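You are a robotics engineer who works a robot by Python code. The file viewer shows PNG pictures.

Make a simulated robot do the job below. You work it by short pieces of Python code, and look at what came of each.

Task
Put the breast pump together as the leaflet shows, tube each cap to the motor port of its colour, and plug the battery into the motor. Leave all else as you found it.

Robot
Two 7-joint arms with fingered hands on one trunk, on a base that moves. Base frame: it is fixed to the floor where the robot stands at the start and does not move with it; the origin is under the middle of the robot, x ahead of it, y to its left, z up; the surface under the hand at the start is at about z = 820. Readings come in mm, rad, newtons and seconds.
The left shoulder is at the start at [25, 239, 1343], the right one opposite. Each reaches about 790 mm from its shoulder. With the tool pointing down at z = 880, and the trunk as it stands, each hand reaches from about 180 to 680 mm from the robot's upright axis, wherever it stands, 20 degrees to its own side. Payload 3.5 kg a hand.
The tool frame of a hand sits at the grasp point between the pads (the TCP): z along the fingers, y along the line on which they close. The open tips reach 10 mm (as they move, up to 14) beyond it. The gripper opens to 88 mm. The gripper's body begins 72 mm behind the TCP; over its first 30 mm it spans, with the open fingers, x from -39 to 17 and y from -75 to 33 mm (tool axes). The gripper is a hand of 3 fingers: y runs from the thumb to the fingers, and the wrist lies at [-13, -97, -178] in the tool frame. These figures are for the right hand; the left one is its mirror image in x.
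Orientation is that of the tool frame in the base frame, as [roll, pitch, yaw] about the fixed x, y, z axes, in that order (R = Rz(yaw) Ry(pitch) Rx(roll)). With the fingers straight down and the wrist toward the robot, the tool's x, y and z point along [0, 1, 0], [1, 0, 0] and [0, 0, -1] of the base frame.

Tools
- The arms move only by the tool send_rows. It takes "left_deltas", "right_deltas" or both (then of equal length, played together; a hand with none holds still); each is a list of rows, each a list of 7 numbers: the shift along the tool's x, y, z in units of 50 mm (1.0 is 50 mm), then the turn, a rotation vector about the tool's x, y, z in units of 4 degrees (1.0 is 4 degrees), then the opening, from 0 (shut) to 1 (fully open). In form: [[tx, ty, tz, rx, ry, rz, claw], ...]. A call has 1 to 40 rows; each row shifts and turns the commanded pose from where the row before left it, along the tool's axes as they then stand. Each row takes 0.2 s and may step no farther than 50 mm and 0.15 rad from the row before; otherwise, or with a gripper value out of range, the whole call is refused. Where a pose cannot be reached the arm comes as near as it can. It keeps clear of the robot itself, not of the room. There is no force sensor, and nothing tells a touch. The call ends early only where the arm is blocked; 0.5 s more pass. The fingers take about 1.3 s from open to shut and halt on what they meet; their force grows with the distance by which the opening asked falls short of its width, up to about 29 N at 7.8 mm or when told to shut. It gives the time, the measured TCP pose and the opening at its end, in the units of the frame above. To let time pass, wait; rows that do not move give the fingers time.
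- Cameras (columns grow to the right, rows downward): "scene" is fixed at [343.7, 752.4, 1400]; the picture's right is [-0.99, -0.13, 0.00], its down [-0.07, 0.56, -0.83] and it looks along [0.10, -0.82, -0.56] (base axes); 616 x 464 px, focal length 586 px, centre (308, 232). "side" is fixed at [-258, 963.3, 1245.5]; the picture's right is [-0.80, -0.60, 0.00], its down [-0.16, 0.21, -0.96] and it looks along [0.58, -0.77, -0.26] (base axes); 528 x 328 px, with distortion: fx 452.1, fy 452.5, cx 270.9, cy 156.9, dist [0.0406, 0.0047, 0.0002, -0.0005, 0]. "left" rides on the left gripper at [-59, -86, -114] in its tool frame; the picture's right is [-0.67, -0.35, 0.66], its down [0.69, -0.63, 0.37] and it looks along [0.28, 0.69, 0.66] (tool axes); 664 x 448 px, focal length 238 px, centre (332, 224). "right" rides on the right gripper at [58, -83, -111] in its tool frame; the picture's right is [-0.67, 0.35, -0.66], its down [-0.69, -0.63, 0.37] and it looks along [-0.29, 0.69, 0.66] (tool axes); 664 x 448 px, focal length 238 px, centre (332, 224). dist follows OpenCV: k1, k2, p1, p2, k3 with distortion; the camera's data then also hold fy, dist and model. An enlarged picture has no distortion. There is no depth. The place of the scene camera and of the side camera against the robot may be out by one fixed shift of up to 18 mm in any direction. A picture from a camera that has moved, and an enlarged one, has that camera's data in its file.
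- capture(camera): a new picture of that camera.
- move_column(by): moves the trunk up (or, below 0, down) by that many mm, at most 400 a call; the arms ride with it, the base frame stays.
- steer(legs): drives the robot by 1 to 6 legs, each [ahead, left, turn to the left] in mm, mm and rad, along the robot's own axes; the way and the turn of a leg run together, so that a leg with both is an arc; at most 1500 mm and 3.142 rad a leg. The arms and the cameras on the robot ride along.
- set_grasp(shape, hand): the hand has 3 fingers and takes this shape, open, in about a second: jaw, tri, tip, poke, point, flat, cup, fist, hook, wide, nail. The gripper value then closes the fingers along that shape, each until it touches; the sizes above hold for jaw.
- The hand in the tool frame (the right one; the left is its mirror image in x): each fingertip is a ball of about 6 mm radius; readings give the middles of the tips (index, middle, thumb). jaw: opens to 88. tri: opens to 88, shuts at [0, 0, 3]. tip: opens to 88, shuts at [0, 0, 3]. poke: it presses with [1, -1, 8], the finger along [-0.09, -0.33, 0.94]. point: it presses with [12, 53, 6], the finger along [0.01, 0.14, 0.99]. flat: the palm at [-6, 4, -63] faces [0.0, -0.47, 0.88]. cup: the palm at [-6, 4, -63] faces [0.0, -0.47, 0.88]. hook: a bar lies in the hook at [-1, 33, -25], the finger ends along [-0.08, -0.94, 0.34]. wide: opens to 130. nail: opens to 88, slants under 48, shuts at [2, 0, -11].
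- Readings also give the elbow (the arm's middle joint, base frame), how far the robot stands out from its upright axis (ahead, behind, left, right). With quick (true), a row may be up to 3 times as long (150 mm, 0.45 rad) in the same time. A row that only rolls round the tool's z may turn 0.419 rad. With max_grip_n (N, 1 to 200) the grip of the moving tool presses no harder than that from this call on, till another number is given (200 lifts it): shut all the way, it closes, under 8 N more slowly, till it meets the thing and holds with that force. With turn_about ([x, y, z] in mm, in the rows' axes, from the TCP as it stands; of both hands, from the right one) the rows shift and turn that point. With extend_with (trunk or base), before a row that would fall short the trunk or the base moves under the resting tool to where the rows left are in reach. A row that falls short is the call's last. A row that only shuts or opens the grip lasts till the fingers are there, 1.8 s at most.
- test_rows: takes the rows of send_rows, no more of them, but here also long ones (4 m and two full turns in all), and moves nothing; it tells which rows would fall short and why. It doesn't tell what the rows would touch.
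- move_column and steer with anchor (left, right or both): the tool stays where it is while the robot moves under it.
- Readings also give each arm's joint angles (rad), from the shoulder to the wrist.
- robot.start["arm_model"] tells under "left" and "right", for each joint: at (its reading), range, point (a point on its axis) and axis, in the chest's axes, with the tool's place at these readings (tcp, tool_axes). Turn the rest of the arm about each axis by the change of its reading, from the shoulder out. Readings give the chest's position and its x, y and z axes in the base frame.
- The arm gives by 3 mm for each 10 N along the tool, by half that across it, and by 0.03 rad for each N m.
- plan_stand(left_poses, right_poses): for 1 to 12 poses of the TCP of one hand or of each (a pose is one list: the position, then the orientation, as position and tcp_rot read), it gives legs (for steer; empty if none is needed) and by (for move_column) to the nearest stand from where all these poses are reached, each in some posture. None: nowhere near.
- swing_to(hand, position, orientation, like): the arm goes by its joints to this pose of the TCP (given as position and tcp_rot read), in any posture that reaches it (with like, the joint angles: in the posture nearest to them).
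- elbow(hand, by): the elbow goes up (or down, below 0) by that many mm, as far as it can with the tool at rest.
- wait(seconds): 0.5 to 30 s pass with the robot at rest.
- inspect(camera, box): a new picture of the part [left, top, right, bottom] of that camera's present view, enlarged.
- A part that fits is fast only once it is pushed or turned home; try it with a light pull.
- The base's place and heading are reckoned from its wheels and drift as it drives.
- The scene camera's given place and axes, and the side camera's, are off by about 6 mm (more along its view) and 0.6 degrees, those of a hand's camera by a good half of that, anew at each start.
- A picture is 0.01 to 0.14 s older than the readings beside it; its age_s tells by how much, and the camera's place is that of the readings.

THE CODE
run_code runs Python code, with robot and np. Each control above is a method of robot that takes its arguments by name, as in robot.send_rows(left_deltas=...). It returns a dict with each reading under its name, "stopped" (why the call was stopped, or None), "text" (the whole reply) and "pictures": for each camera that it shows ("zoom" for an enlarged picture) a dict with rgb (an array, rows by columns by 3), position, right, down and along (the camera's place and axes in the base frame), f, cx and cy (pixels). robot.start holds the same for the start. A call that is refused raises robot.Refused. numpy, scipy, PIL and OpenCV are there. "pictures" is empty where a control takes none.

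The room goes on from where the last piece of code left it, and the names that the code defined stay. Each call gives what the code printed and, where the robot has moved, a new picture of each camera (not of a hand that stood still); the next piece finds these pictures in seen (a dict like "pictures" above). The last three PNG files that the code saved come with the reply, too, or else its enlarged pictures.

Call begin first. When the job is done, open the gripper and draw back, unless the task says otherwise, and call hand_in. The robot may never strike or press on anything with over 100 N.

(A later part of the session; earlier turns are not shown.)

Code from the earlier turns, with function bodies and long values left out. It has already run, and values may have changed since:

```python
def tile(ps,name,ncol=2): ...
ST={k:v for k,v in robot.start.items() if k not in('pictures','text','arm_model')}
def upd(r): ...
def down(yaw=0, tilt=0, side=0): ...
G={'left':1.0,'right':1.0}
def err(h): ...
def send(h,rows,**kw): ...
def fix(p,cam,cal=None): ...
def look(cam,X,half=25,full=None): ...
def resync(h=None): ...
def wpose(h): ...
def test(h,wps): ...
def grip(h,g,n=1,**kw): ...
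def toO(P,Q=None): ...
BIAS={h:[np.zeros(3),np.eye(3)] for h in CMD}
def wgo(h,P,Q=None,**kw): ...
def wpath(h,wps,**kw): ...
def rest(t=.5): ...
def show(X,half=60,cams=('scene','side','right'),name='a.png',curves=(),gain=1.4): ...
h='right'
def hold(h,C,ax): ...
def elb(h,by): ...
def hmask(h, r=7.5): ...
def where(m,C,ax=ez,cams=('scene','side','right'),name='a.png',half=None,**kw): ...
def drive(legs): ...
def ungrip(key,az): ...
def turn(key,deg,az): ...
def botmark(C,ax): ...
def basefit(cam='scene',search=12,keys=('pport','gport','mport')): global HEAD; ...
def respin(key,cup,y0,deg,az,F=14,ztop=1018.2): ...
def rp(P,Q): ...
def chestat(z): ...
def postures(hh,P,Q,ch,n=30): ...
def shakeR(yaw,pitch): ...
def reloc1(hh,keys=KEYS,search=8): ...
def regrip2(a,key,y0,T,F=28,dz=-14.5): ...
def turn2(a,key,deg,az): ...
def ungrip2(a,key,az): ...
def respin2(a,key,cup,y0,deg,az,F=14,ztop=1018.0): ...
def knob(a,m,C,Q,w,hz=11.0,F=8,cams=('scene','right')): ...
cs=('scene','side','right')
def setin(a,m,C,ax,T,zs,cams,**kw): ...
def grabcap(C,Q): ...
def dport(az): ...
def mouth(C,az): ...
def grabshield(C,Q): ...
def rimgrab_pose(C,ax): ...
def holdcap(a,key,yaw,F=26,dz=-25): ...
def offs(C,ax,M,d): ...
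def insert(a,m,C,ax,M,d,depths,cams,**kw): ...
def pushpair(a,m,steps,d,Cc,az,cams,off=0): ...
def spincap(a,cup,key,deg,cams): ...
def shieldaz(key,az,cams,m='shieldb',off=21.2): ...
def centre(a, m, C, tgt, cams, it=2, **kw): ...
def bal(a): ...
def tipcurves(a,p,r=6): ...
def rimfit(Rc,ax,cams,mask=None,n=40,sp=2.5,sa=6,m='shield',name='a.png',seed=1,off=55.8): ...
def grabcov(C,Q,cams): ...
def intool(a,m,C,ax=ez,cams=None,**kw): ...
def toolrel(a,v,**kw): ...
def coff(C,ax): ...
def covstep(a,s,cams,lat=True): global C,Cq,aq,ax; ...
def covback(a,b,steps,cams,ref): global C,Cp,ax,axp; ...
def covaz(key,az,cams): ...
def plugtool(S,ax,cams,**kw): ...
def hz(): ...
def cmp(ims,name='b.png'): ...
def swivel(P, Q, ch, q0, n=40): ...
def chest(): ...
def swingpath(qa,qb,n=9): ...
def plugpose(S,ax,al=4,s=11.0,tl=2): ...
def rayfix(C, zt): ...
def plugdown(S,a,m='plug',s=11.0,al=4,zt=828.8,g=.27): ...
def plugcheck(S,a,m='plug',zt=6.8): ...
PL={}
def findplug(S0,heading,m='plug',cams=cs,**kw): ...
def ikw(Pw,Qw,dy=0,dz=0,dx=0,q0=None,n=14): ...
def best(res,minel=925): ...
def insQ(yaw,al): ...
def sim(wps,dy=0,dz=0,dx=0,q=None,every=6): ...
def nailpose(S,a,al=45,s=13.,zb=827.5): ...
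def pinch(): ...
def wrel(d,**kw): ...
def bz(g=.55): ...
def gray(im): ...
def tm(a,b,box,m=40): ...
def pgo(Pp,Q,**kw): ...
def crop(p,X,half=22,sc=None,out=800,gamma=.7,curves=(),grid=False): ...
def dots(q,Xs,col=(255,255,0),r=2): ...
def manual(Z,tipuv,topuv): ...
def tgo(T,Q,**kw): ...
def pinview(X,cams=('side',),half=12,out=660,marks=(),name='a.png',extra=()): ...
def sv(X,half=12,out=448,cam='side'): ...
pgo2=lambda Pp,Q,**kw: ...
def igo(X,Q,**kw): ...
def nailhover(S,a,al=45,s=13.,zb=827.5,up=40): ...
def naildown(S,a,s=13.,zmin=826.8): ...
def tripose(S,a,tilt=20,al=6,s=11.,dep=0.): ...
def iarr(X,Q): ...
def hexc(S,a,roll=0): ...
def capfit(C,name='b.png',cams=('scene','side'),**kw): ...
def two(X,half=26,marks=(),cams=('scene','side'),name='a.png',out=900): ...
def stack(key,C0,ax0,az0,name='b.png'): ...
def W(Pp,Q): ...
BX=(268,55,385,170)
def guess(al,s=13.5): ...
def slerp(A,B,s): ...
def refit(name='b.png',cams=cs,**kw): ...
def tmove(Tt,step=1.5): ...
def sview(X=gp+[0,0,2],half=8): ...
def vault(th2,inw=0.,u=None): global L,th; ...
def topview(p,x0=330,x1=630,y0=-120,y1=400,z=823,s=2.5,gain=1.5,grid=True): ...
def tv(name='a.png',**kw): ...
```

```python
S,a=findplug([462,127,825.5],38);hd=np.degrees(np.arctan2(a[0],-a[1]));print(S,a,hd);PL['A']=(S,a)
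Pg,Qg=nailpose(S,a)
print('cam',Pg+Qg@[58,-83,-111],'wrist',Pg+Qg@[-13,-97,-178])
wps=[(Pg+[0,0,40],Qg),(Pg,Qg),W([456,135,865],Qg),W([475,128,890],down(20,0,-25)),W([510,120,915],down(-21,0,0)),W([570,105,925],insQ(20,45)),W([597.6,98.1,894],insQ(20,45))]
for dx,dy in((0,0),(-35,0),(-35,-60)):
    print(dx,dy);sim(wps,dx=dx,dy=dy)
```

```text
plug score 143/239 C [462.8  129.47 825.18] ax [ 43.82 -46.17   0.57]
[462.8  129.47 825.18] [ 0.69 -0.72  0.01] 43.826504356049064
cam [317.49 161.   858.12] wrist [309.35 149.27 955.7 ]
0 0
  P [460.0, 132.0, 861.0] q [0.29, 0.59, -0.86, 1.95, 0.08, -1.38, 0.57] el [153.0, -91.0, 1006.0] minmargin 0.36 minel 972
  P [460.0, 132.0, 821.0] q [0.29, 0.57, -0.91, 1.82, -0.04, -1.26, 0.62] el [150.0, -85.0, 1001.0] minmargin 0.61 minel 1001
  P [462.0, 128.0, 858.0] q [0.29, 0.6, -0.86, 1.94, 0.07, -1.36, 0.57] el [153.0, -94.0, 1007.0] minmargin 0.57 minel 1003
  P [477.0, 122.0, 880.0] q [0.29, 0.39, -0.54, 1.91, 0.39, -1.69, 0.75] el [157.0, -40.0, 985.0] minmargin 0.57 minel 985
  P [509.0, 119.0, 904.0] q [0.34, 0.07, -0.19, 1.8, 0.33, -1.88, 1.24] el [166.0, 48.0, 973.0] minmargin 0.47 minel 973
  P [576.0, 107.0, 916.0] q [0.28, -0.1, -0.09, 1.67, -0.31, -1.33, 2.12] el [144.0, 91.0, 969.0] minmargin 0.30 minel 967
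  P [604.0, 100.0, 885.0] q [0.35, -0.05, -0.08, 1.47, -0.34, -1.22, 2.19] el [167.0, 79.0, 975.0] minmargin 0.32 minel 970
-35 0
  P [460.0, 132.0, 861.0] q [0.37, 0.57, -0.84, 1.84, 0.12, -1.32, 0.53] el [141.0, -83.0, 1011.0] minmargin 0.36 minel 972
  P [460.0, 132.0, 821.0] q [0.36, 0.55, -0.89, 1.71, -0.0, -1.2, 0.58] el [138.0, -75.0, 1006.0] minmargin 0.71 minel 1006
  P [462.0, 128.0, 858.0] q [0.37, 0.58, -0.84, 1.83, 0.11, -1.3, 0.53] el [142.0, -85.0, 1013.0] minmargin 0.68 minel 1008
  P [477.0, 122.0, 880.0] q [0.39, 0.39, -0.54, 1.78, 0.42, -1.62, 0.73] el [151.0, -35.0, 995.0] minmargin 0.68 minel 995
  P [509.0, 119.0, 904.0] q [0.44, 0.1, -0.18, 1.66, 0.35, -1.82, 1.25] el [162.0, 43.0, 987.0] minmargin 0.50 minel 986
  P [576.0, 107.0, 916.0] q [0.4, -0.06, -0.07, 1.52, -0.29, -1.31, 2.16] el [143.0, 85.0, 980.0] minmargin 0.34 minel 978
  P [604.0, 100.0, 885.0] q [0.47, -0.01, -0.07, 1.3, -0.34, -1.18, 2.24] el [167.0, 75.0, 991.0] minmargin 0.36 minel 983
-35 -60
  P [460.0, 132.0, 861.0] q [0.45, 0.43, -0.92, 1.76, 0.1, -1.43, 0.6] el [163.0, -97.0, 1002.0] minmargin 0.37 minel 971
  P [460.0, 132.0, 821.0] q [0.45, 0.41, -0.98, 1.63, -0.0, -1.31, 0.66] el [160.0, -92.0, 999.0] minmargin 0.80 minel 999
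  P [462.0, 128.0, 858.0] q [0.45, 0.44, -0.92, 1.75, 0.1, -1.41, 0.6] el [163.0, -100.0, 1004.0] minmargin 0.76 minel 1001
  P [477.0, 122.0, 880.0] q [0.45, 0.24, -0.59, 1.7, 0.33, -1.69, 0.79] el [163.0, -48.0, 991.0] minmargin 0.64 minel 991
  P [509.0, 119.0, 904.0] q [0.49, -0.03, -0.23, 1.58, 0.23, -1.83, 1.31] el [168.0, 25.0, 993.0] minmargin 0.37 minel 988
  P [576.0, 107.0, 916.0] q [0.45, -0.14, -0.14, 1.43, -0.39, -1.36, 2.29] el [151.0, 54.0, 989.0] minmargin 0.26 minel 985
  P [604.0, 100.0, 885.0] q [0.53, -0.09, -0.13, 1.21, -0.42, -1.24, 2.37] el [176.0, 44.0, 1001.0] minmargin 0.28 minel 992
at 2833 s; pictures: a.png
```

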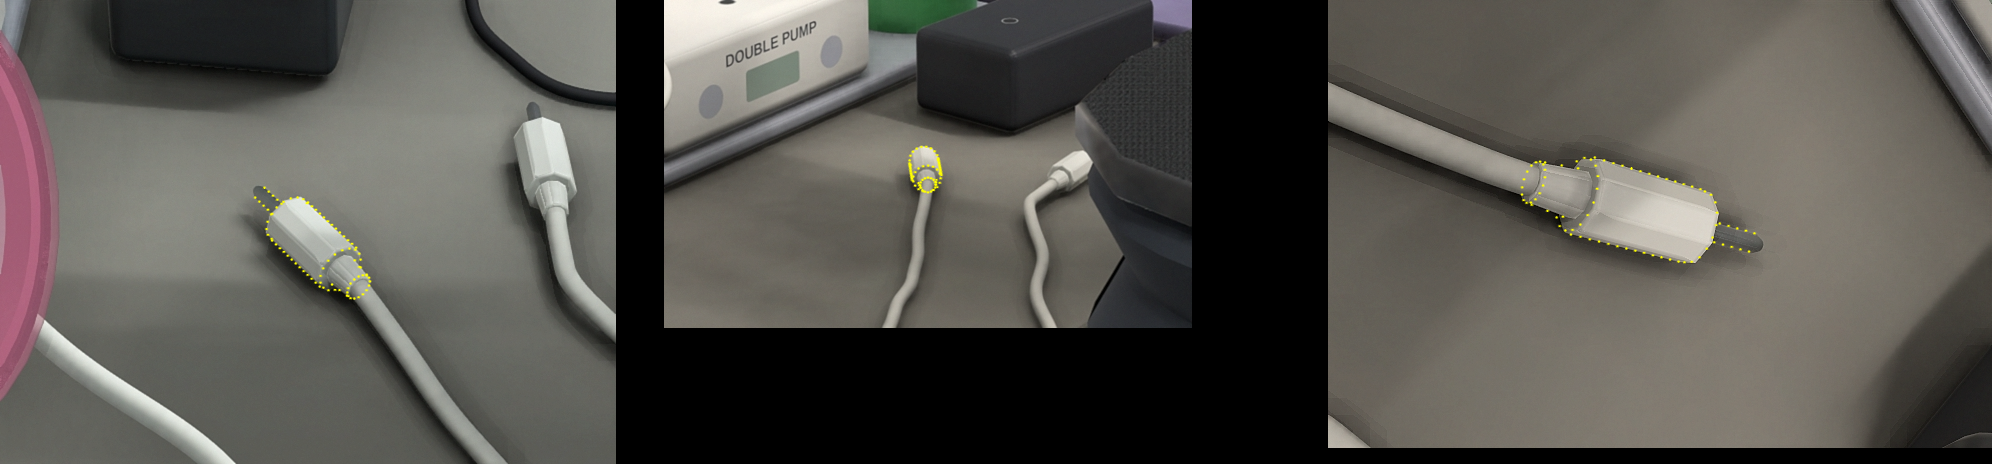

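```python
elb(h,40);resync()
drive([[-35,0,0]])
reloc1(h,['gport','mport','bat'])
print(wpose(h)[0],ST['right_elbow'],ST['right_joint angles'])
S,a=findplug(S,hd);hd=np.degrees(np.arctan2(a[0],-a[1]));print(S,a,hd);PL['A']=(S,a)
```

```text
elbow [138.9, -99.5, 1004.3] [0.234, 0.59, -0.555, 2.203, 0.703, -1.874, 1.208] (array([-2.33,  1.22,  2.55]), array([-0.21, -0.25, -0.03]))
base [-20.7, 284.3, 0.041] None
pnp right ['gport', 'mport'] [ 0.17 -0.49 -0.81] [-0.02  0.01  0.02] res 0.0
W2O -0.023814095311500742 [-0.48 -0.32  0.  ]
[383.17 109.42 909.9 ] [106.5, -102.5, 1003.1] [0.232, 0.59, -0.555, 2.203, 0.702, -1.873, 1.206]
plug score 138/240 C [462.69 129.8  825.47] ax [ 43.72 -46.28   0.45]
[462.69 129.8  825.47] [ 0.69 -0.72  0.01] 43.71859172096273
at 2836 s; pictures: scene, right, left, side, a.png
```

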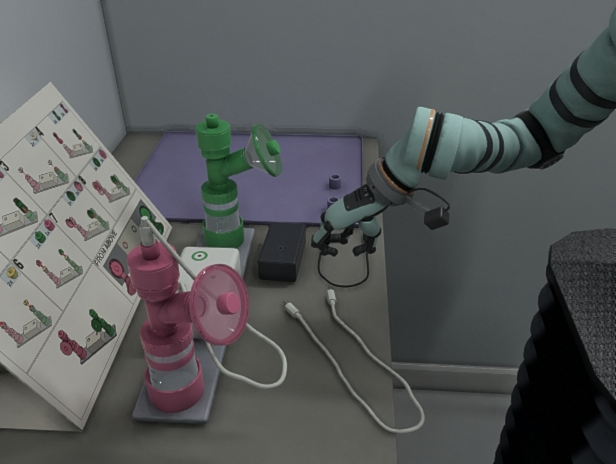

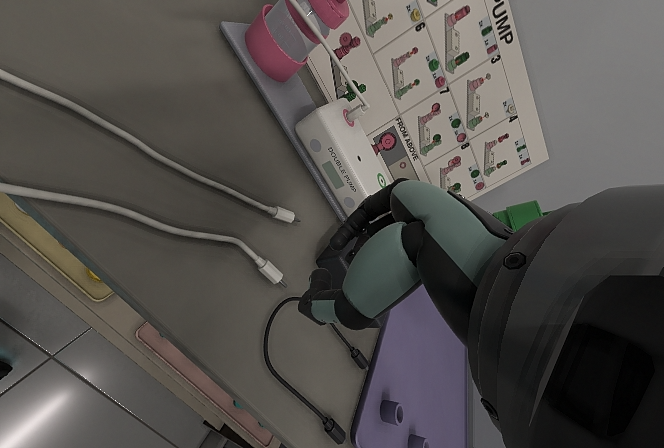

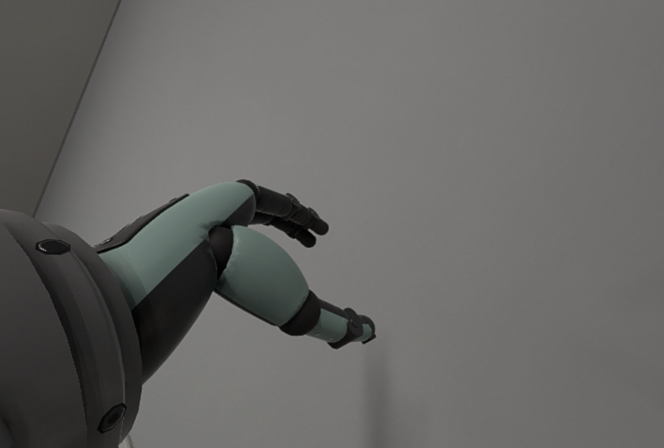

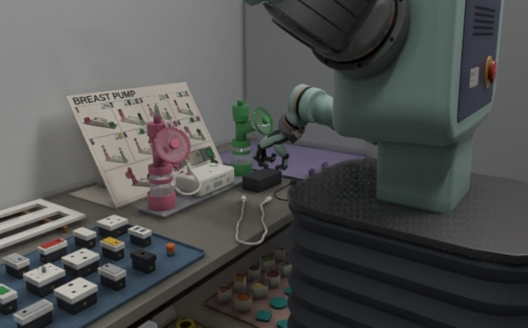

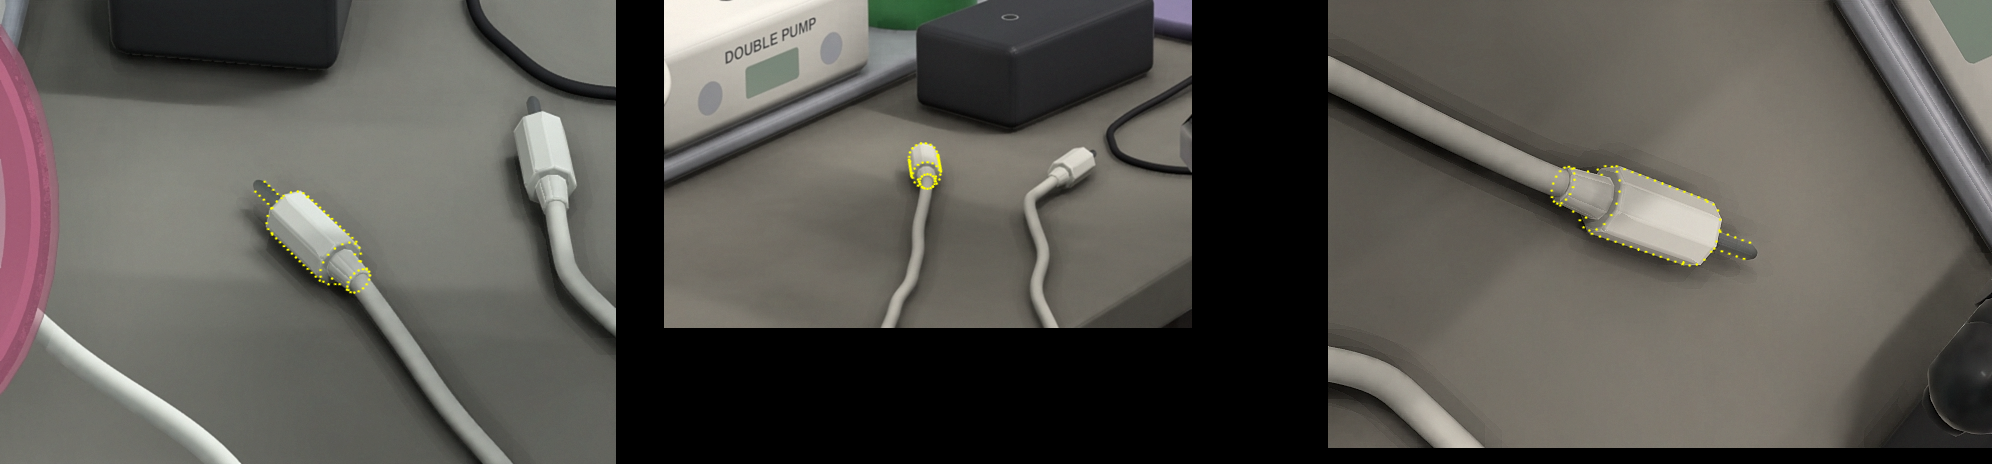

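```python
Pg,Qg=nailhover(S,a,s=14.5)
d=naildown(S,a,s=14.5)
i0=bz()
grip(h,0,1,max_grip_n=5);rest()
i1=bz()
wrel([0,0,9],step=4);print(ST['right_width'],pinch())
grip(h,0,2,max_grip_n=12);rest()
i2=bz()
tile([i0,i1,i2],'a.png',3)
```

```text
right at [459.3 133.7 862.1] err [-0.1  -0.5   1.46] [-0.29  0.09  0.  ] w 19.5 elb [179.3, -102.1, 1040.5]
right arrived [459.78 133.39 835.  ] off [ 0.8  -0.3   0.36] [ 0.23  0.13 -0.01] elb [173.5, -95.2, 1037.4]
[0.501, 0.649, -1.07, 1.78, 0.106, -1.325, 0.785]
[452.4  139.87 832.1 ] [452.67 140.28 825.47]
[452.1  139.27 830.3 ] [829.82 830.78] [-0.3 -0.6 -0.2]
[452.6  139.87 827.9 ] [827.42 828.38] [ 0.2  0.  -1. ]
[451.88 139.51 826.13] [825.62 826.65] [-0.5 -0.1 -1.2]
right width 13.3 [[2.2, 10.6, -11.5], [-7.5, -3.1, -40.4], [2.2, -13.3, -11.8]]
8.7 [451.86 139.75 834.97]
right width 8.8 [[2.0, 9.1, -10.6], [-7.1, -2.1, -48.2], [1.8, -12.1, -12.7]]
at 2851 s; pictures: scene, right, side, a.png
```

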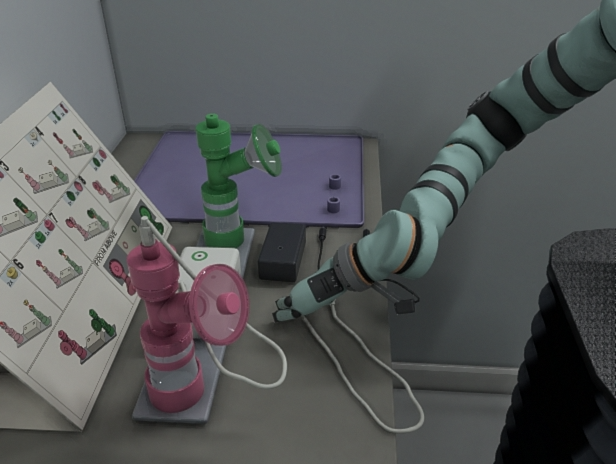

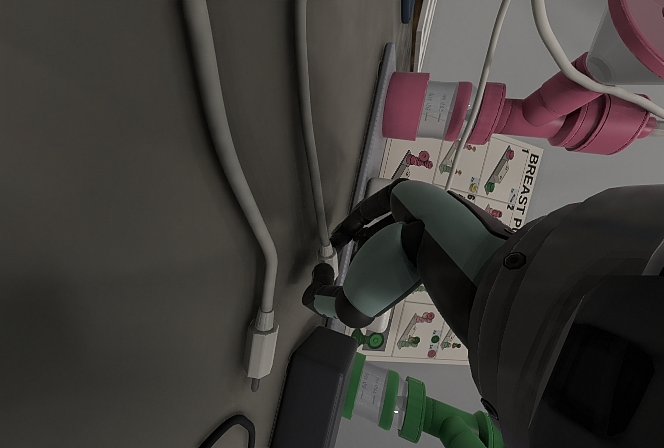

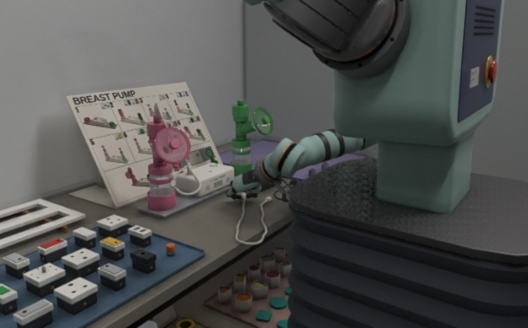

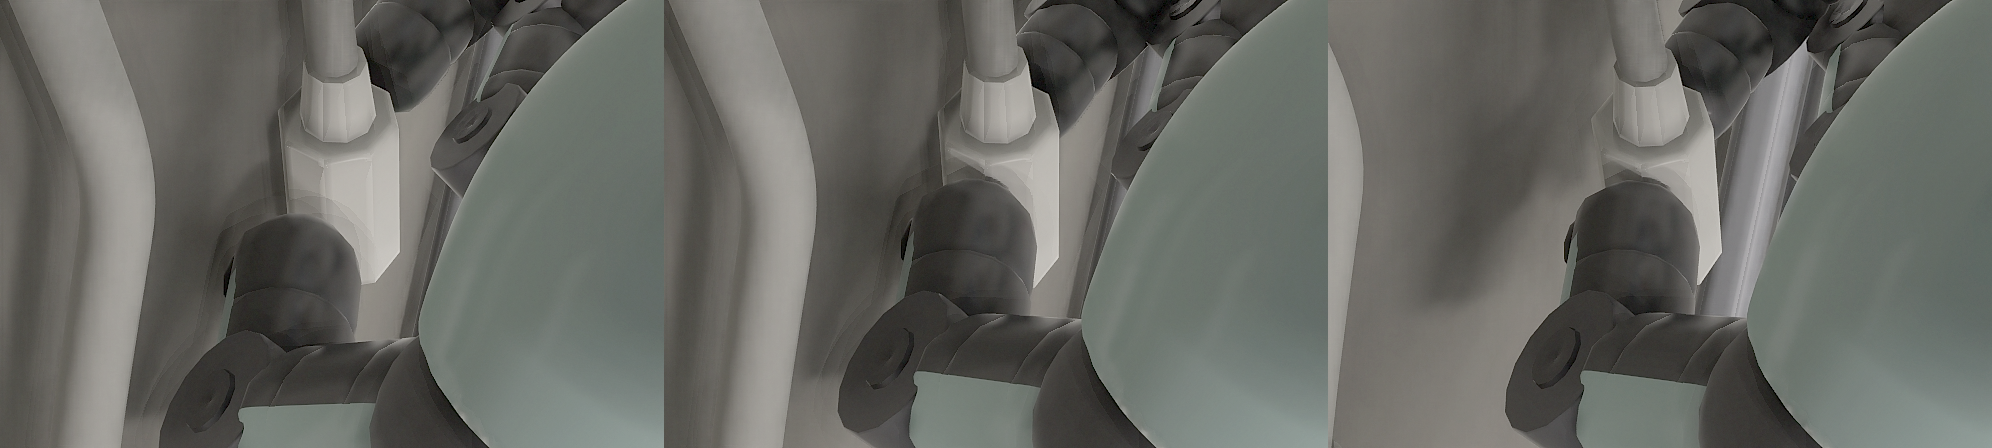

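```python
grip(h,0,1,max_grip_n=14);ref=bz();ims=[]
for Pp,Q in (([453,140,852],down(44,0,-45)),([460,136,872],down(38,0,-35)),([475,130,885],down(20,0,-18))):
    pgo(Pp,Q);rest();im=bz();ims.append(im);print(ST['clock'],pinch(),ST['right_width'],tm(ref,im,BX),ST['right_joint angles'])
tile(ims,'a.png',3)
```

```text
right width 8.5 [[2.9, 9.4, -10.6], [-7.1, -2.1, -48.2], [1.8, -12.1, -12.7]]
2852.7 [450.57 138.08 851.02] 8.1 [-3.65 -0.92  0.97] [0.51, 0.667, -1.066, 1.817, 0.138, -1.354, 0.785]
2854.4 [457.59 135.87 872.46] 8.0 [-11.49  -1.88   0.9 ] [0.524, 0.674, -0.949, 1.855, 0.37, -1.417, 0.796]
2857.4 [473.95 130.42 884.33] 7.7 [-20.43  -4.05   0.82] [0.51, 0.597, -0.737, 1.796, 0.609, -1.541, 0.979]
at 2858 s; pictures: scene, right, side, a.png
```

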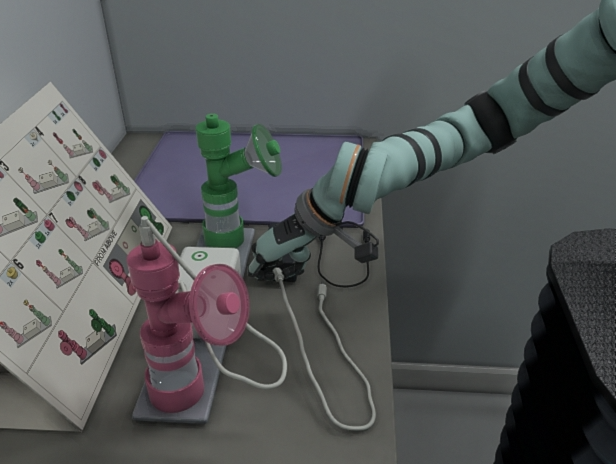

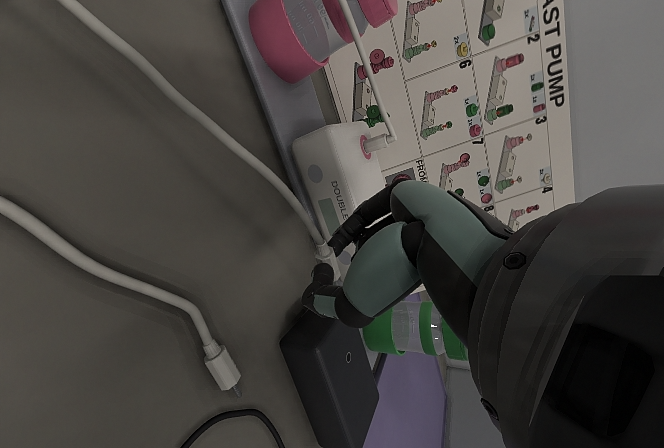

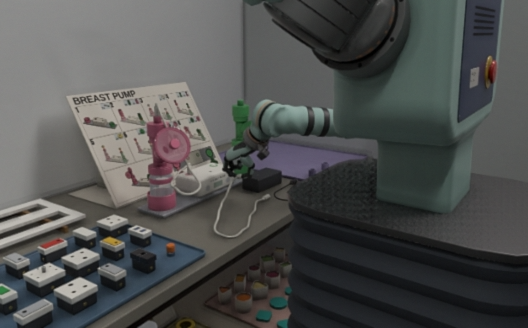

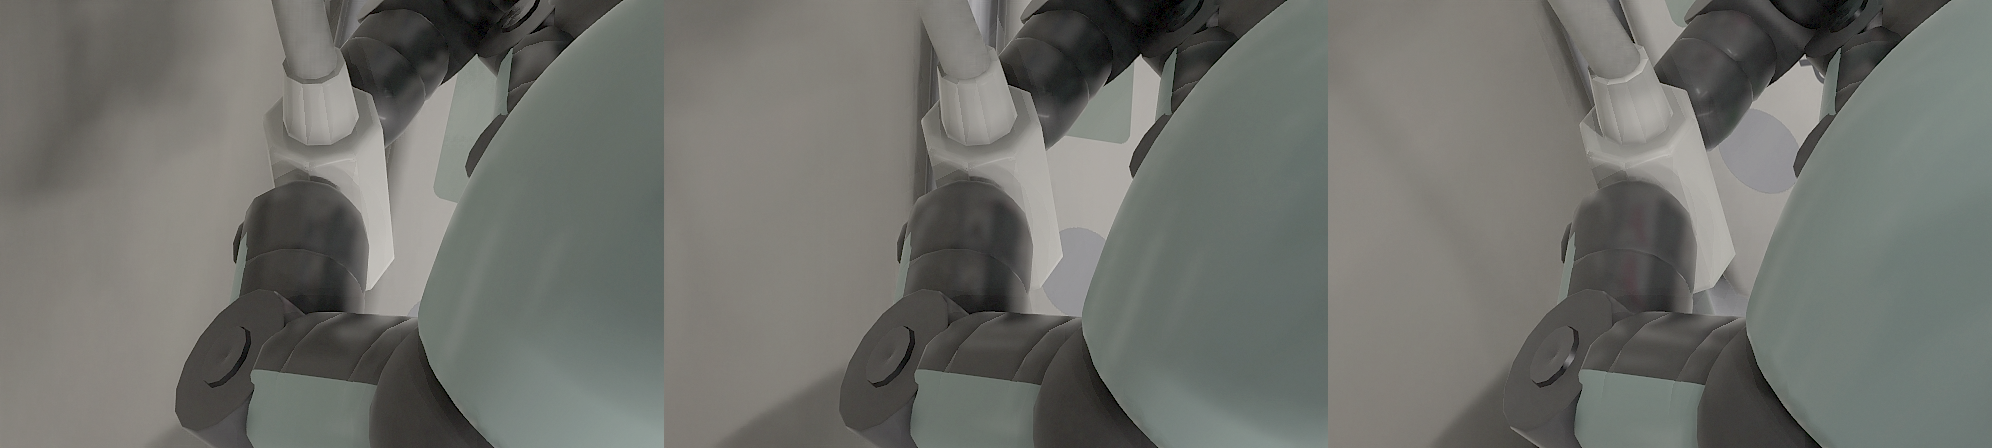

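```python
C,ax=where('plug',*guess(28,14.5),cams=cs,mask=hmask(h),half=24,n=30,sp=2,sa=5,ranges=(4,3,2,1.3,1,.6),name='b.png');p,R=wpose(h);print(R.T@(C-p),R.T@ax,np.degrees(np.arcsin(R.T@ax)))
hold(h,C+11.8*ax,ax)
Z=two(pinch()+[-10,25,-15],60)
```

```text
plug score 82/163 C [479.5  117.23 877.66] ax [ 19.   -66.13 -13.91]
[-9.14 -0.68 -0.84] [-0.85 -0.01  0.53] [-57.87  -0.46  32.12]
at 2858 s; pictures: b.png, a.png
```

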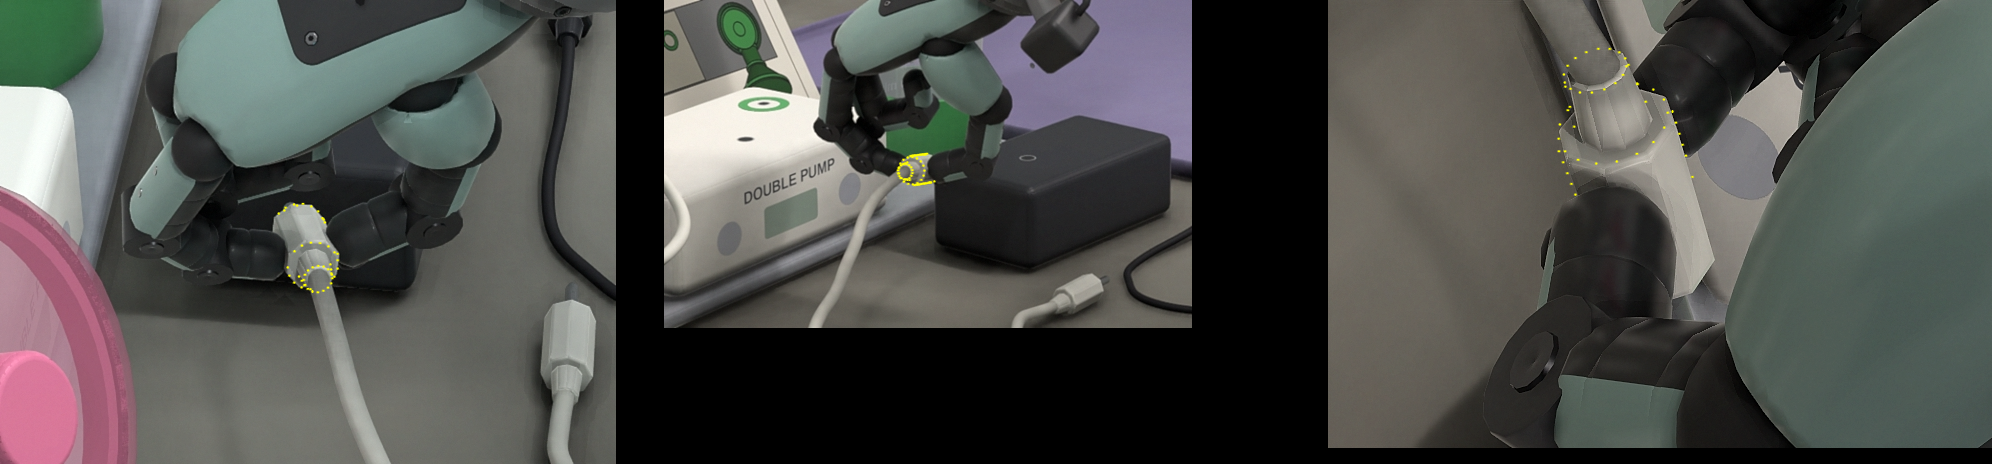

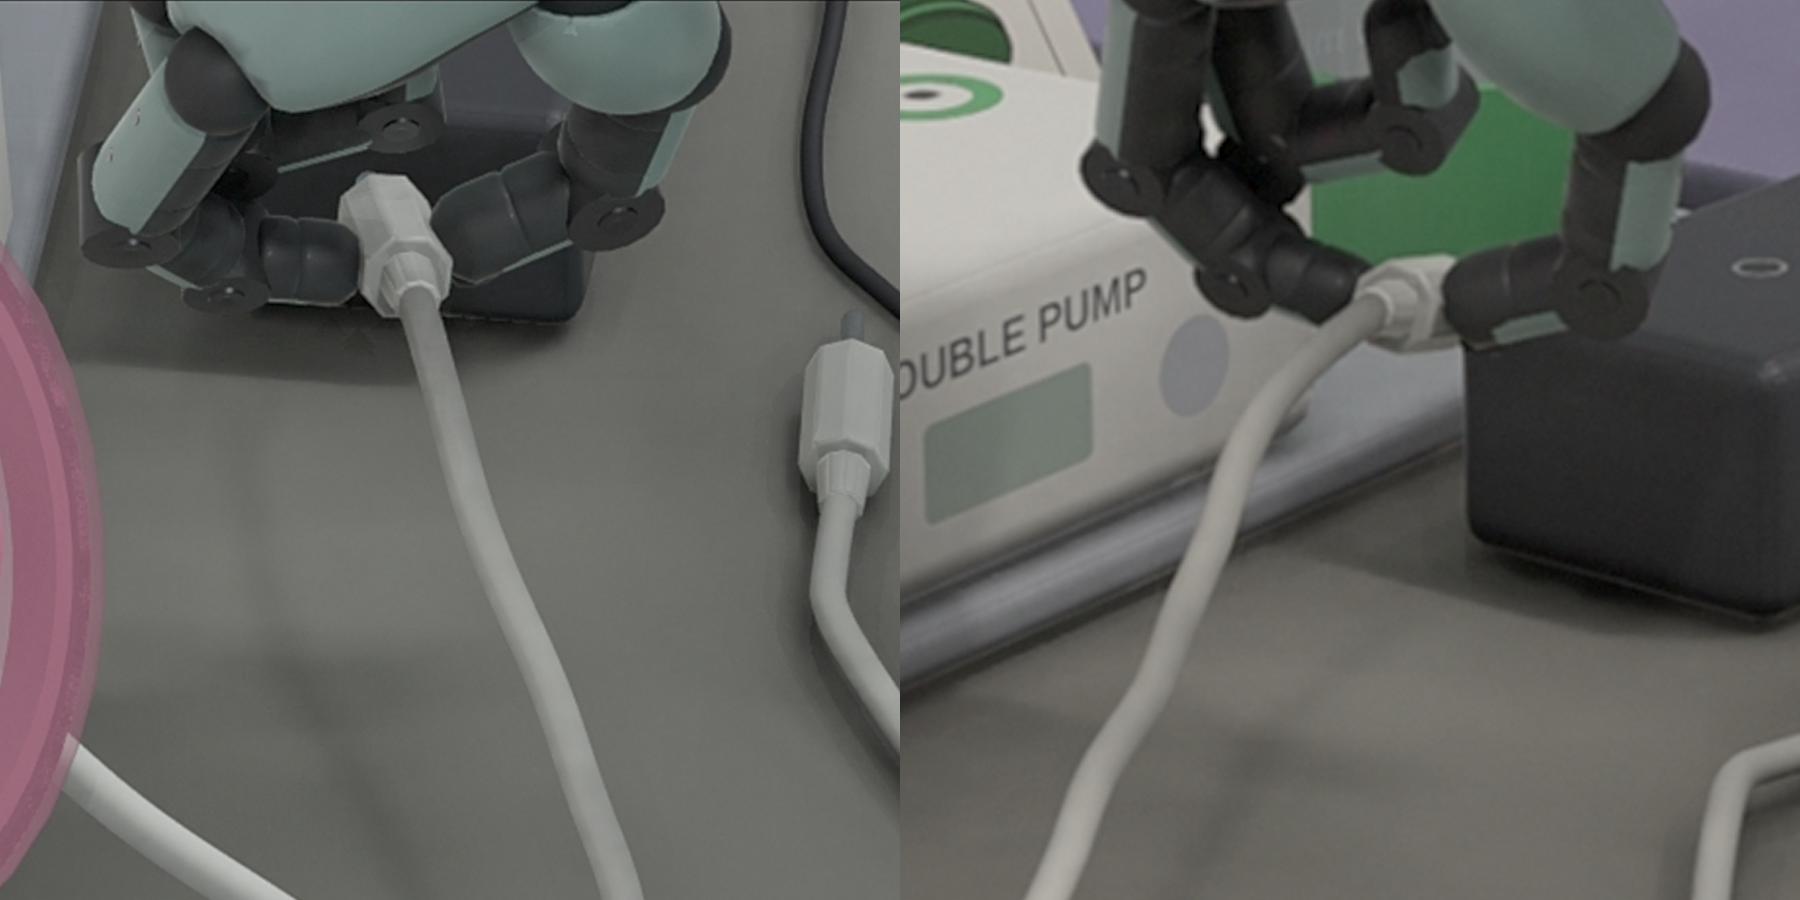

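```python
grip(h,0,1,max_grip_n=18);ref4=bz()
Q0=wpose(h)[1];Q1=insQ(20,28)
wps=[W([505,120,905],slerp(Q0,Q1,.4)),W([535,112,922],slerp(Q0,Q1,.75)),W([570,104,926],Q1)]
sim(wps);print(test(h,[toO(*w) for w in wps]))
for P,Q in wps: print('cam',(P+Q@[58,-83,-111]).round(),'wrist',(P+Q@[-13,-97,-178]).round(),'kn',(P+Q@[-10,40,-50]).round())
```

```text
right width 7.2 [[2.9, 9.4, -10.6], [-7.0, -1.7, -49.3], [0.8, -11.9, -12.3]]
  P [508.0, 120.0, 894.0] q [0.31, 0.47, -0.5, 1.81, 0.23, -1.27, 1.47] el [132.0, -66.0, 996.0] minmargin 0.70 minel 996
  P [541.0, 115.0, 913.0] q [0.23, 0.2, -0.31, 1.71, -0.2, -1.09, 1.97] el [104.0, 3.0, 967.0] minmargin 0.61 minel 967
  P [579.0, 107.0, 919.0] q [0.29, -0.01, -0.14, 1.52, -0.53, -0.98, 2.42] el [117.0, 65.0, 968.0] minmargin 0.39 minel 964
every row is in reach
cam [406. 180. 986.] wrist [ 358.  106. 1030.] kn [527.  93. 950.]
cam [ 445.  173. 1012.] wrist [ 362.  120. 1008.] kn [531.  63. 950.]
cam [ 484.  161. 1023.] wrist [392. 142. 991.] kn [546.  53. 934.]
at 2858 s; pictures: scene, side, 9953_zoom.png
```

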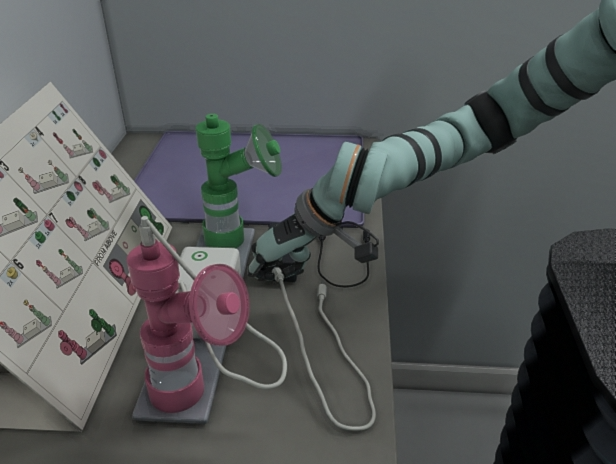

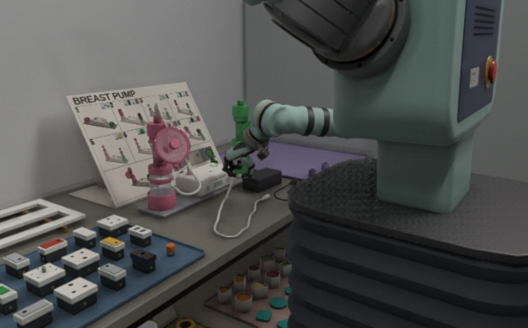

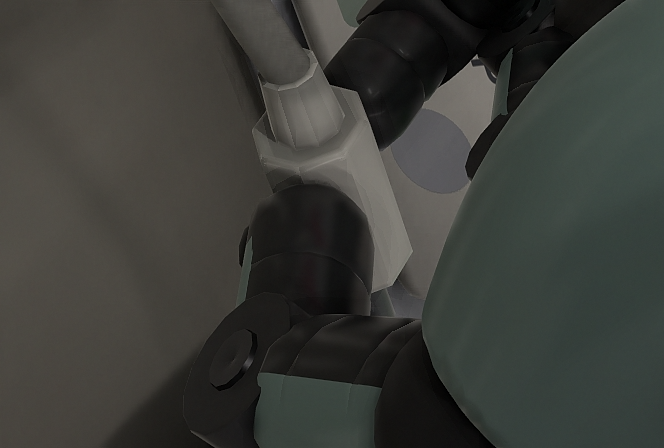

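```python
wpath(h,wps,step=14,astep=5,quiet=True);rest()
im=bz();print(ST['clock'],pinch(),ST['right_width'],tm(ref4,im,BX),ST['right_joint angles'])
tile([ref4,im],'c.png',2)
```

```text
2864.2 [569.64 105.62 925.84] 7.5 [-14.53  11.01   0.74] [0.316, 0.127, -0.297, 1.529, -0.442, -1.11, 2.606]
at 2864 s; pictures: scene, right, side, c.png
```

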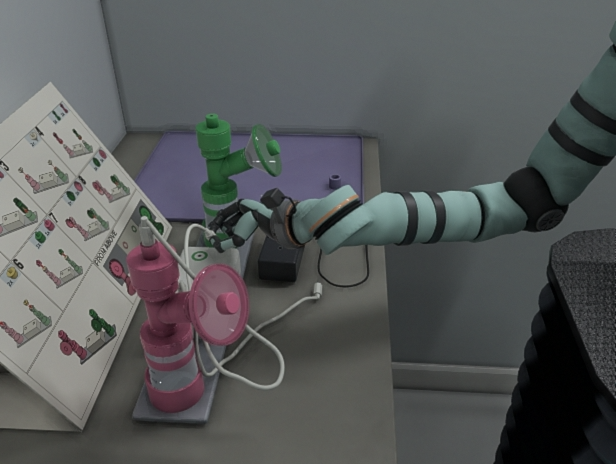

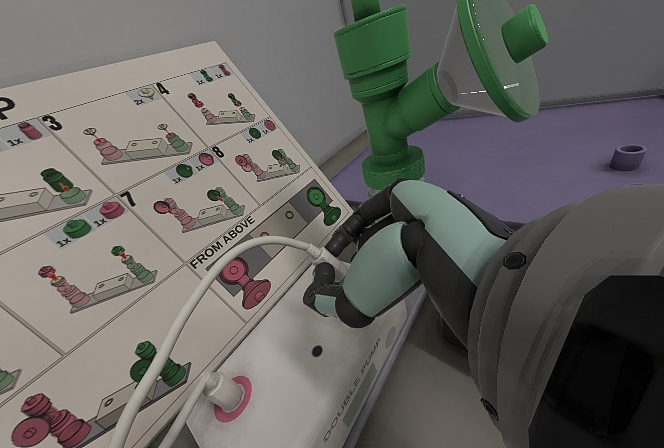

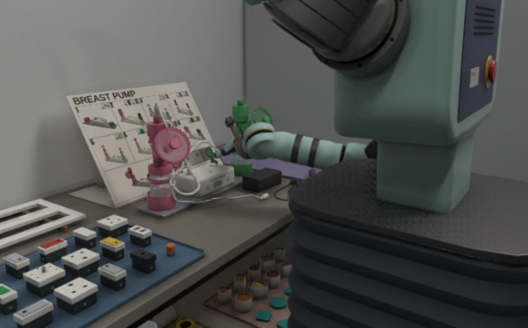

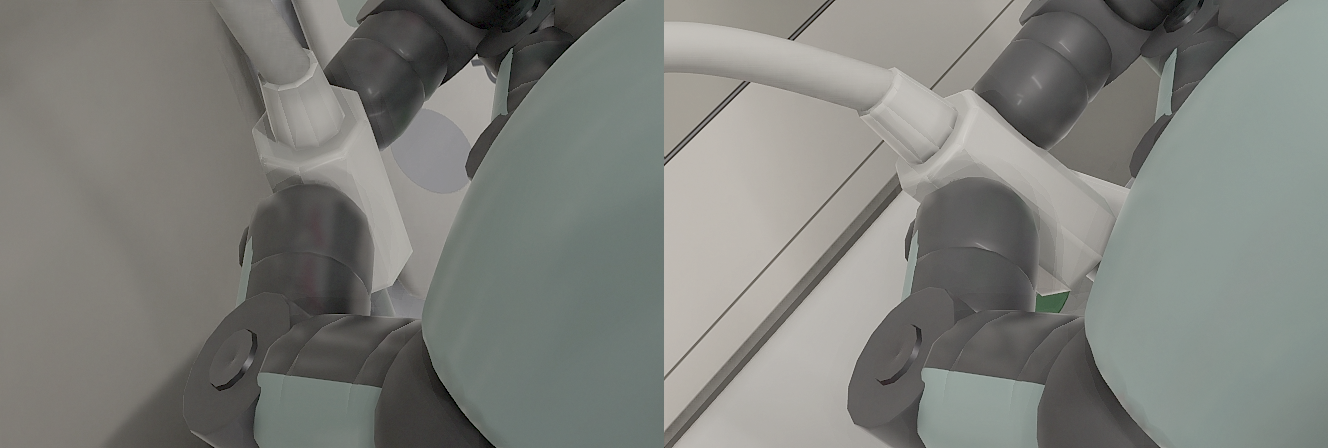

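```python
wpath(h,[W([545,104,924],Q1),W([515,105,918],slerp(Q0,Q1,.6)),W([485,100,905],slerp(Q0,Q1,.25)),W([462,98,892],down(10,0,0))],step=10,astep=4,quiet=True);rest(1)
print(ST['right_width'],pinch());tv()
```

```text
6.4 [460.42  95.47 891.2 ]
at 2872 s; pictures: scene, right, side, a.png
```

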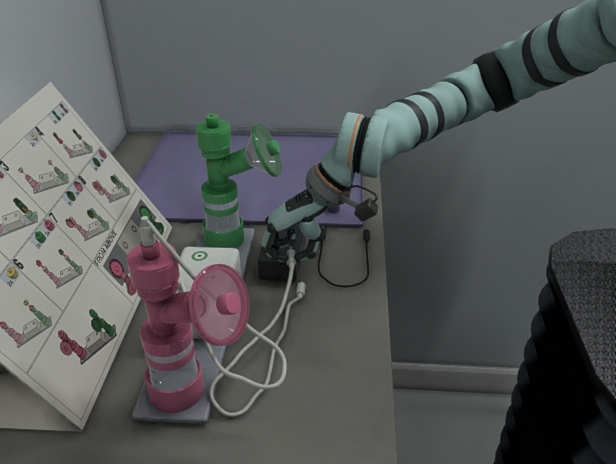

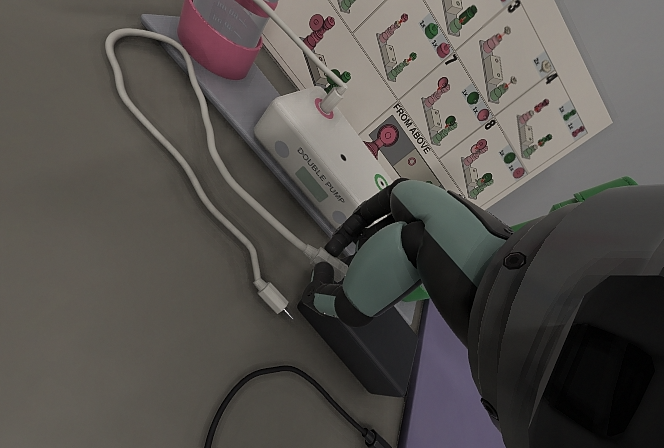

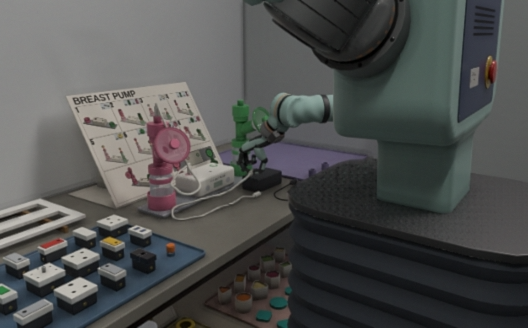

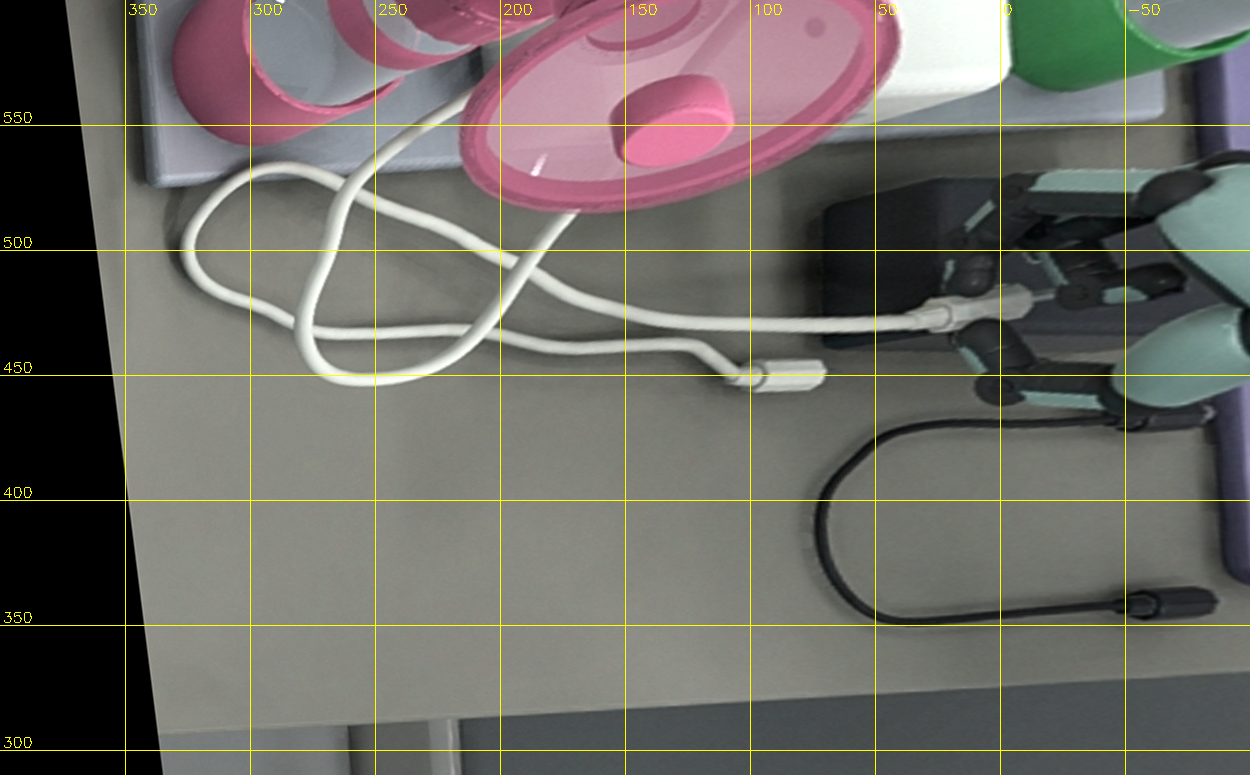

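```python
X=np.array([385,-95,825.])
Z=[crop(look(c,X,45),X,45,out=900,gamma=.7) for c in ('scene','right') if look(c,X,45) is not None]
tile(Z,'a.png',2);print(len(Z))
X2=np.array([420,-100,825.])
tile([crop(look('side',X2,70),X2,70,out=900)],'b.png',1)
```

```text
1
at 2873 s; pictures: a.png, b.png
```

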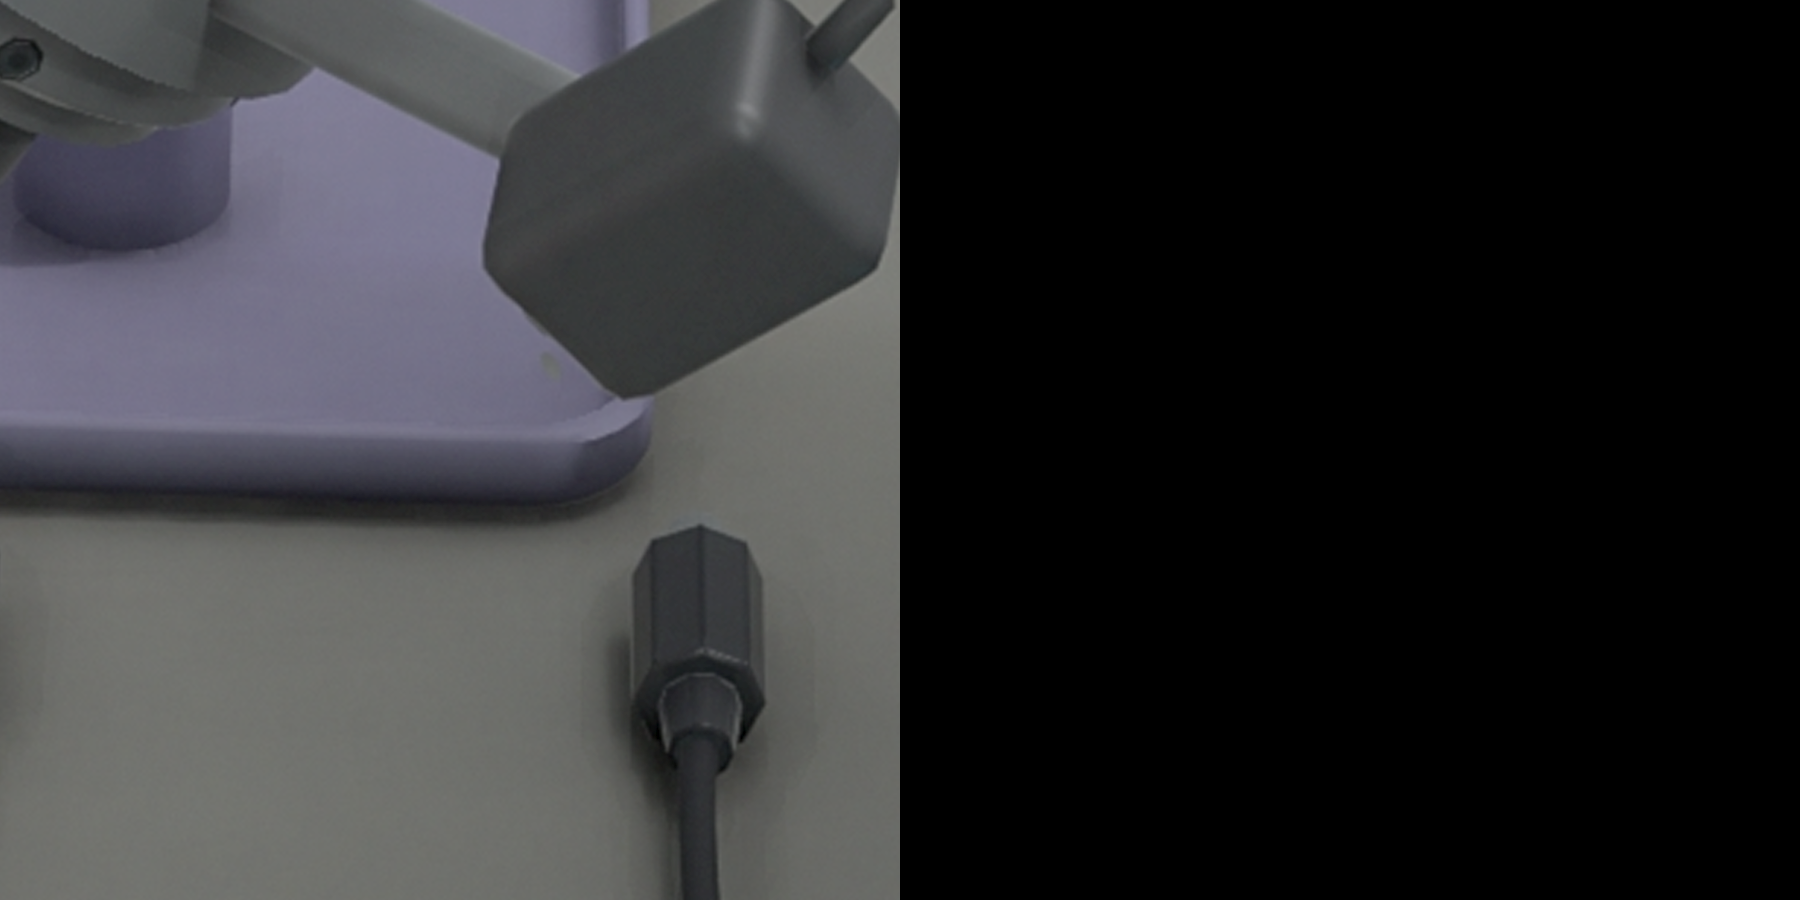

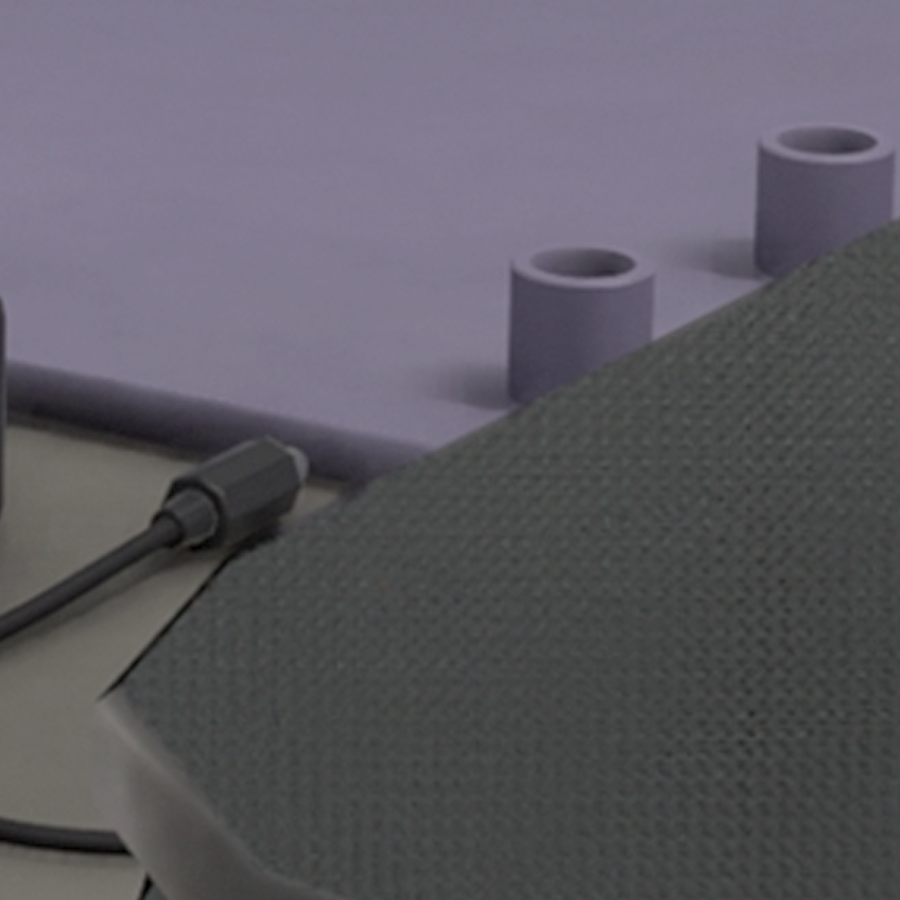

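```python
wpath(h,[W([435,105,875],down(8,0,-5)),W([410,120,848],down(5,0,-15)),W([408,120,833],down(5,0,-25))],step=6,astep=3,quiet=True);rest()
wrel([0,0,828.0-pinch()[2]],step=1.5);print(pinch(),err(h)[0]-BIAS[h][0])
send(h,[[0,0,0,0,0,0,g] for g in (.03,.08,.14,.2,.22,.22)],max_grip_n=5);G[h]=.22;rest()
wrel([0,0,25],step=4);wgo(h,[415,115,905],down(5,0,-4),step=10,quiet=True)
upd(robot.set_grasp(shape='tri',hand=h));G[h]=1.0;grip(h,.27,1)
tv()
```

```text
[407.19 119.79 829.87] [ 0.53 -0.19  1.99]
right width 24.1 [[6.2, 18.0, 2.4], [-6.8, 18.8, 2.5], [0.6, -18.2, 3.3]]
at 2888 s; pictures: scene, right, side, a.png
```

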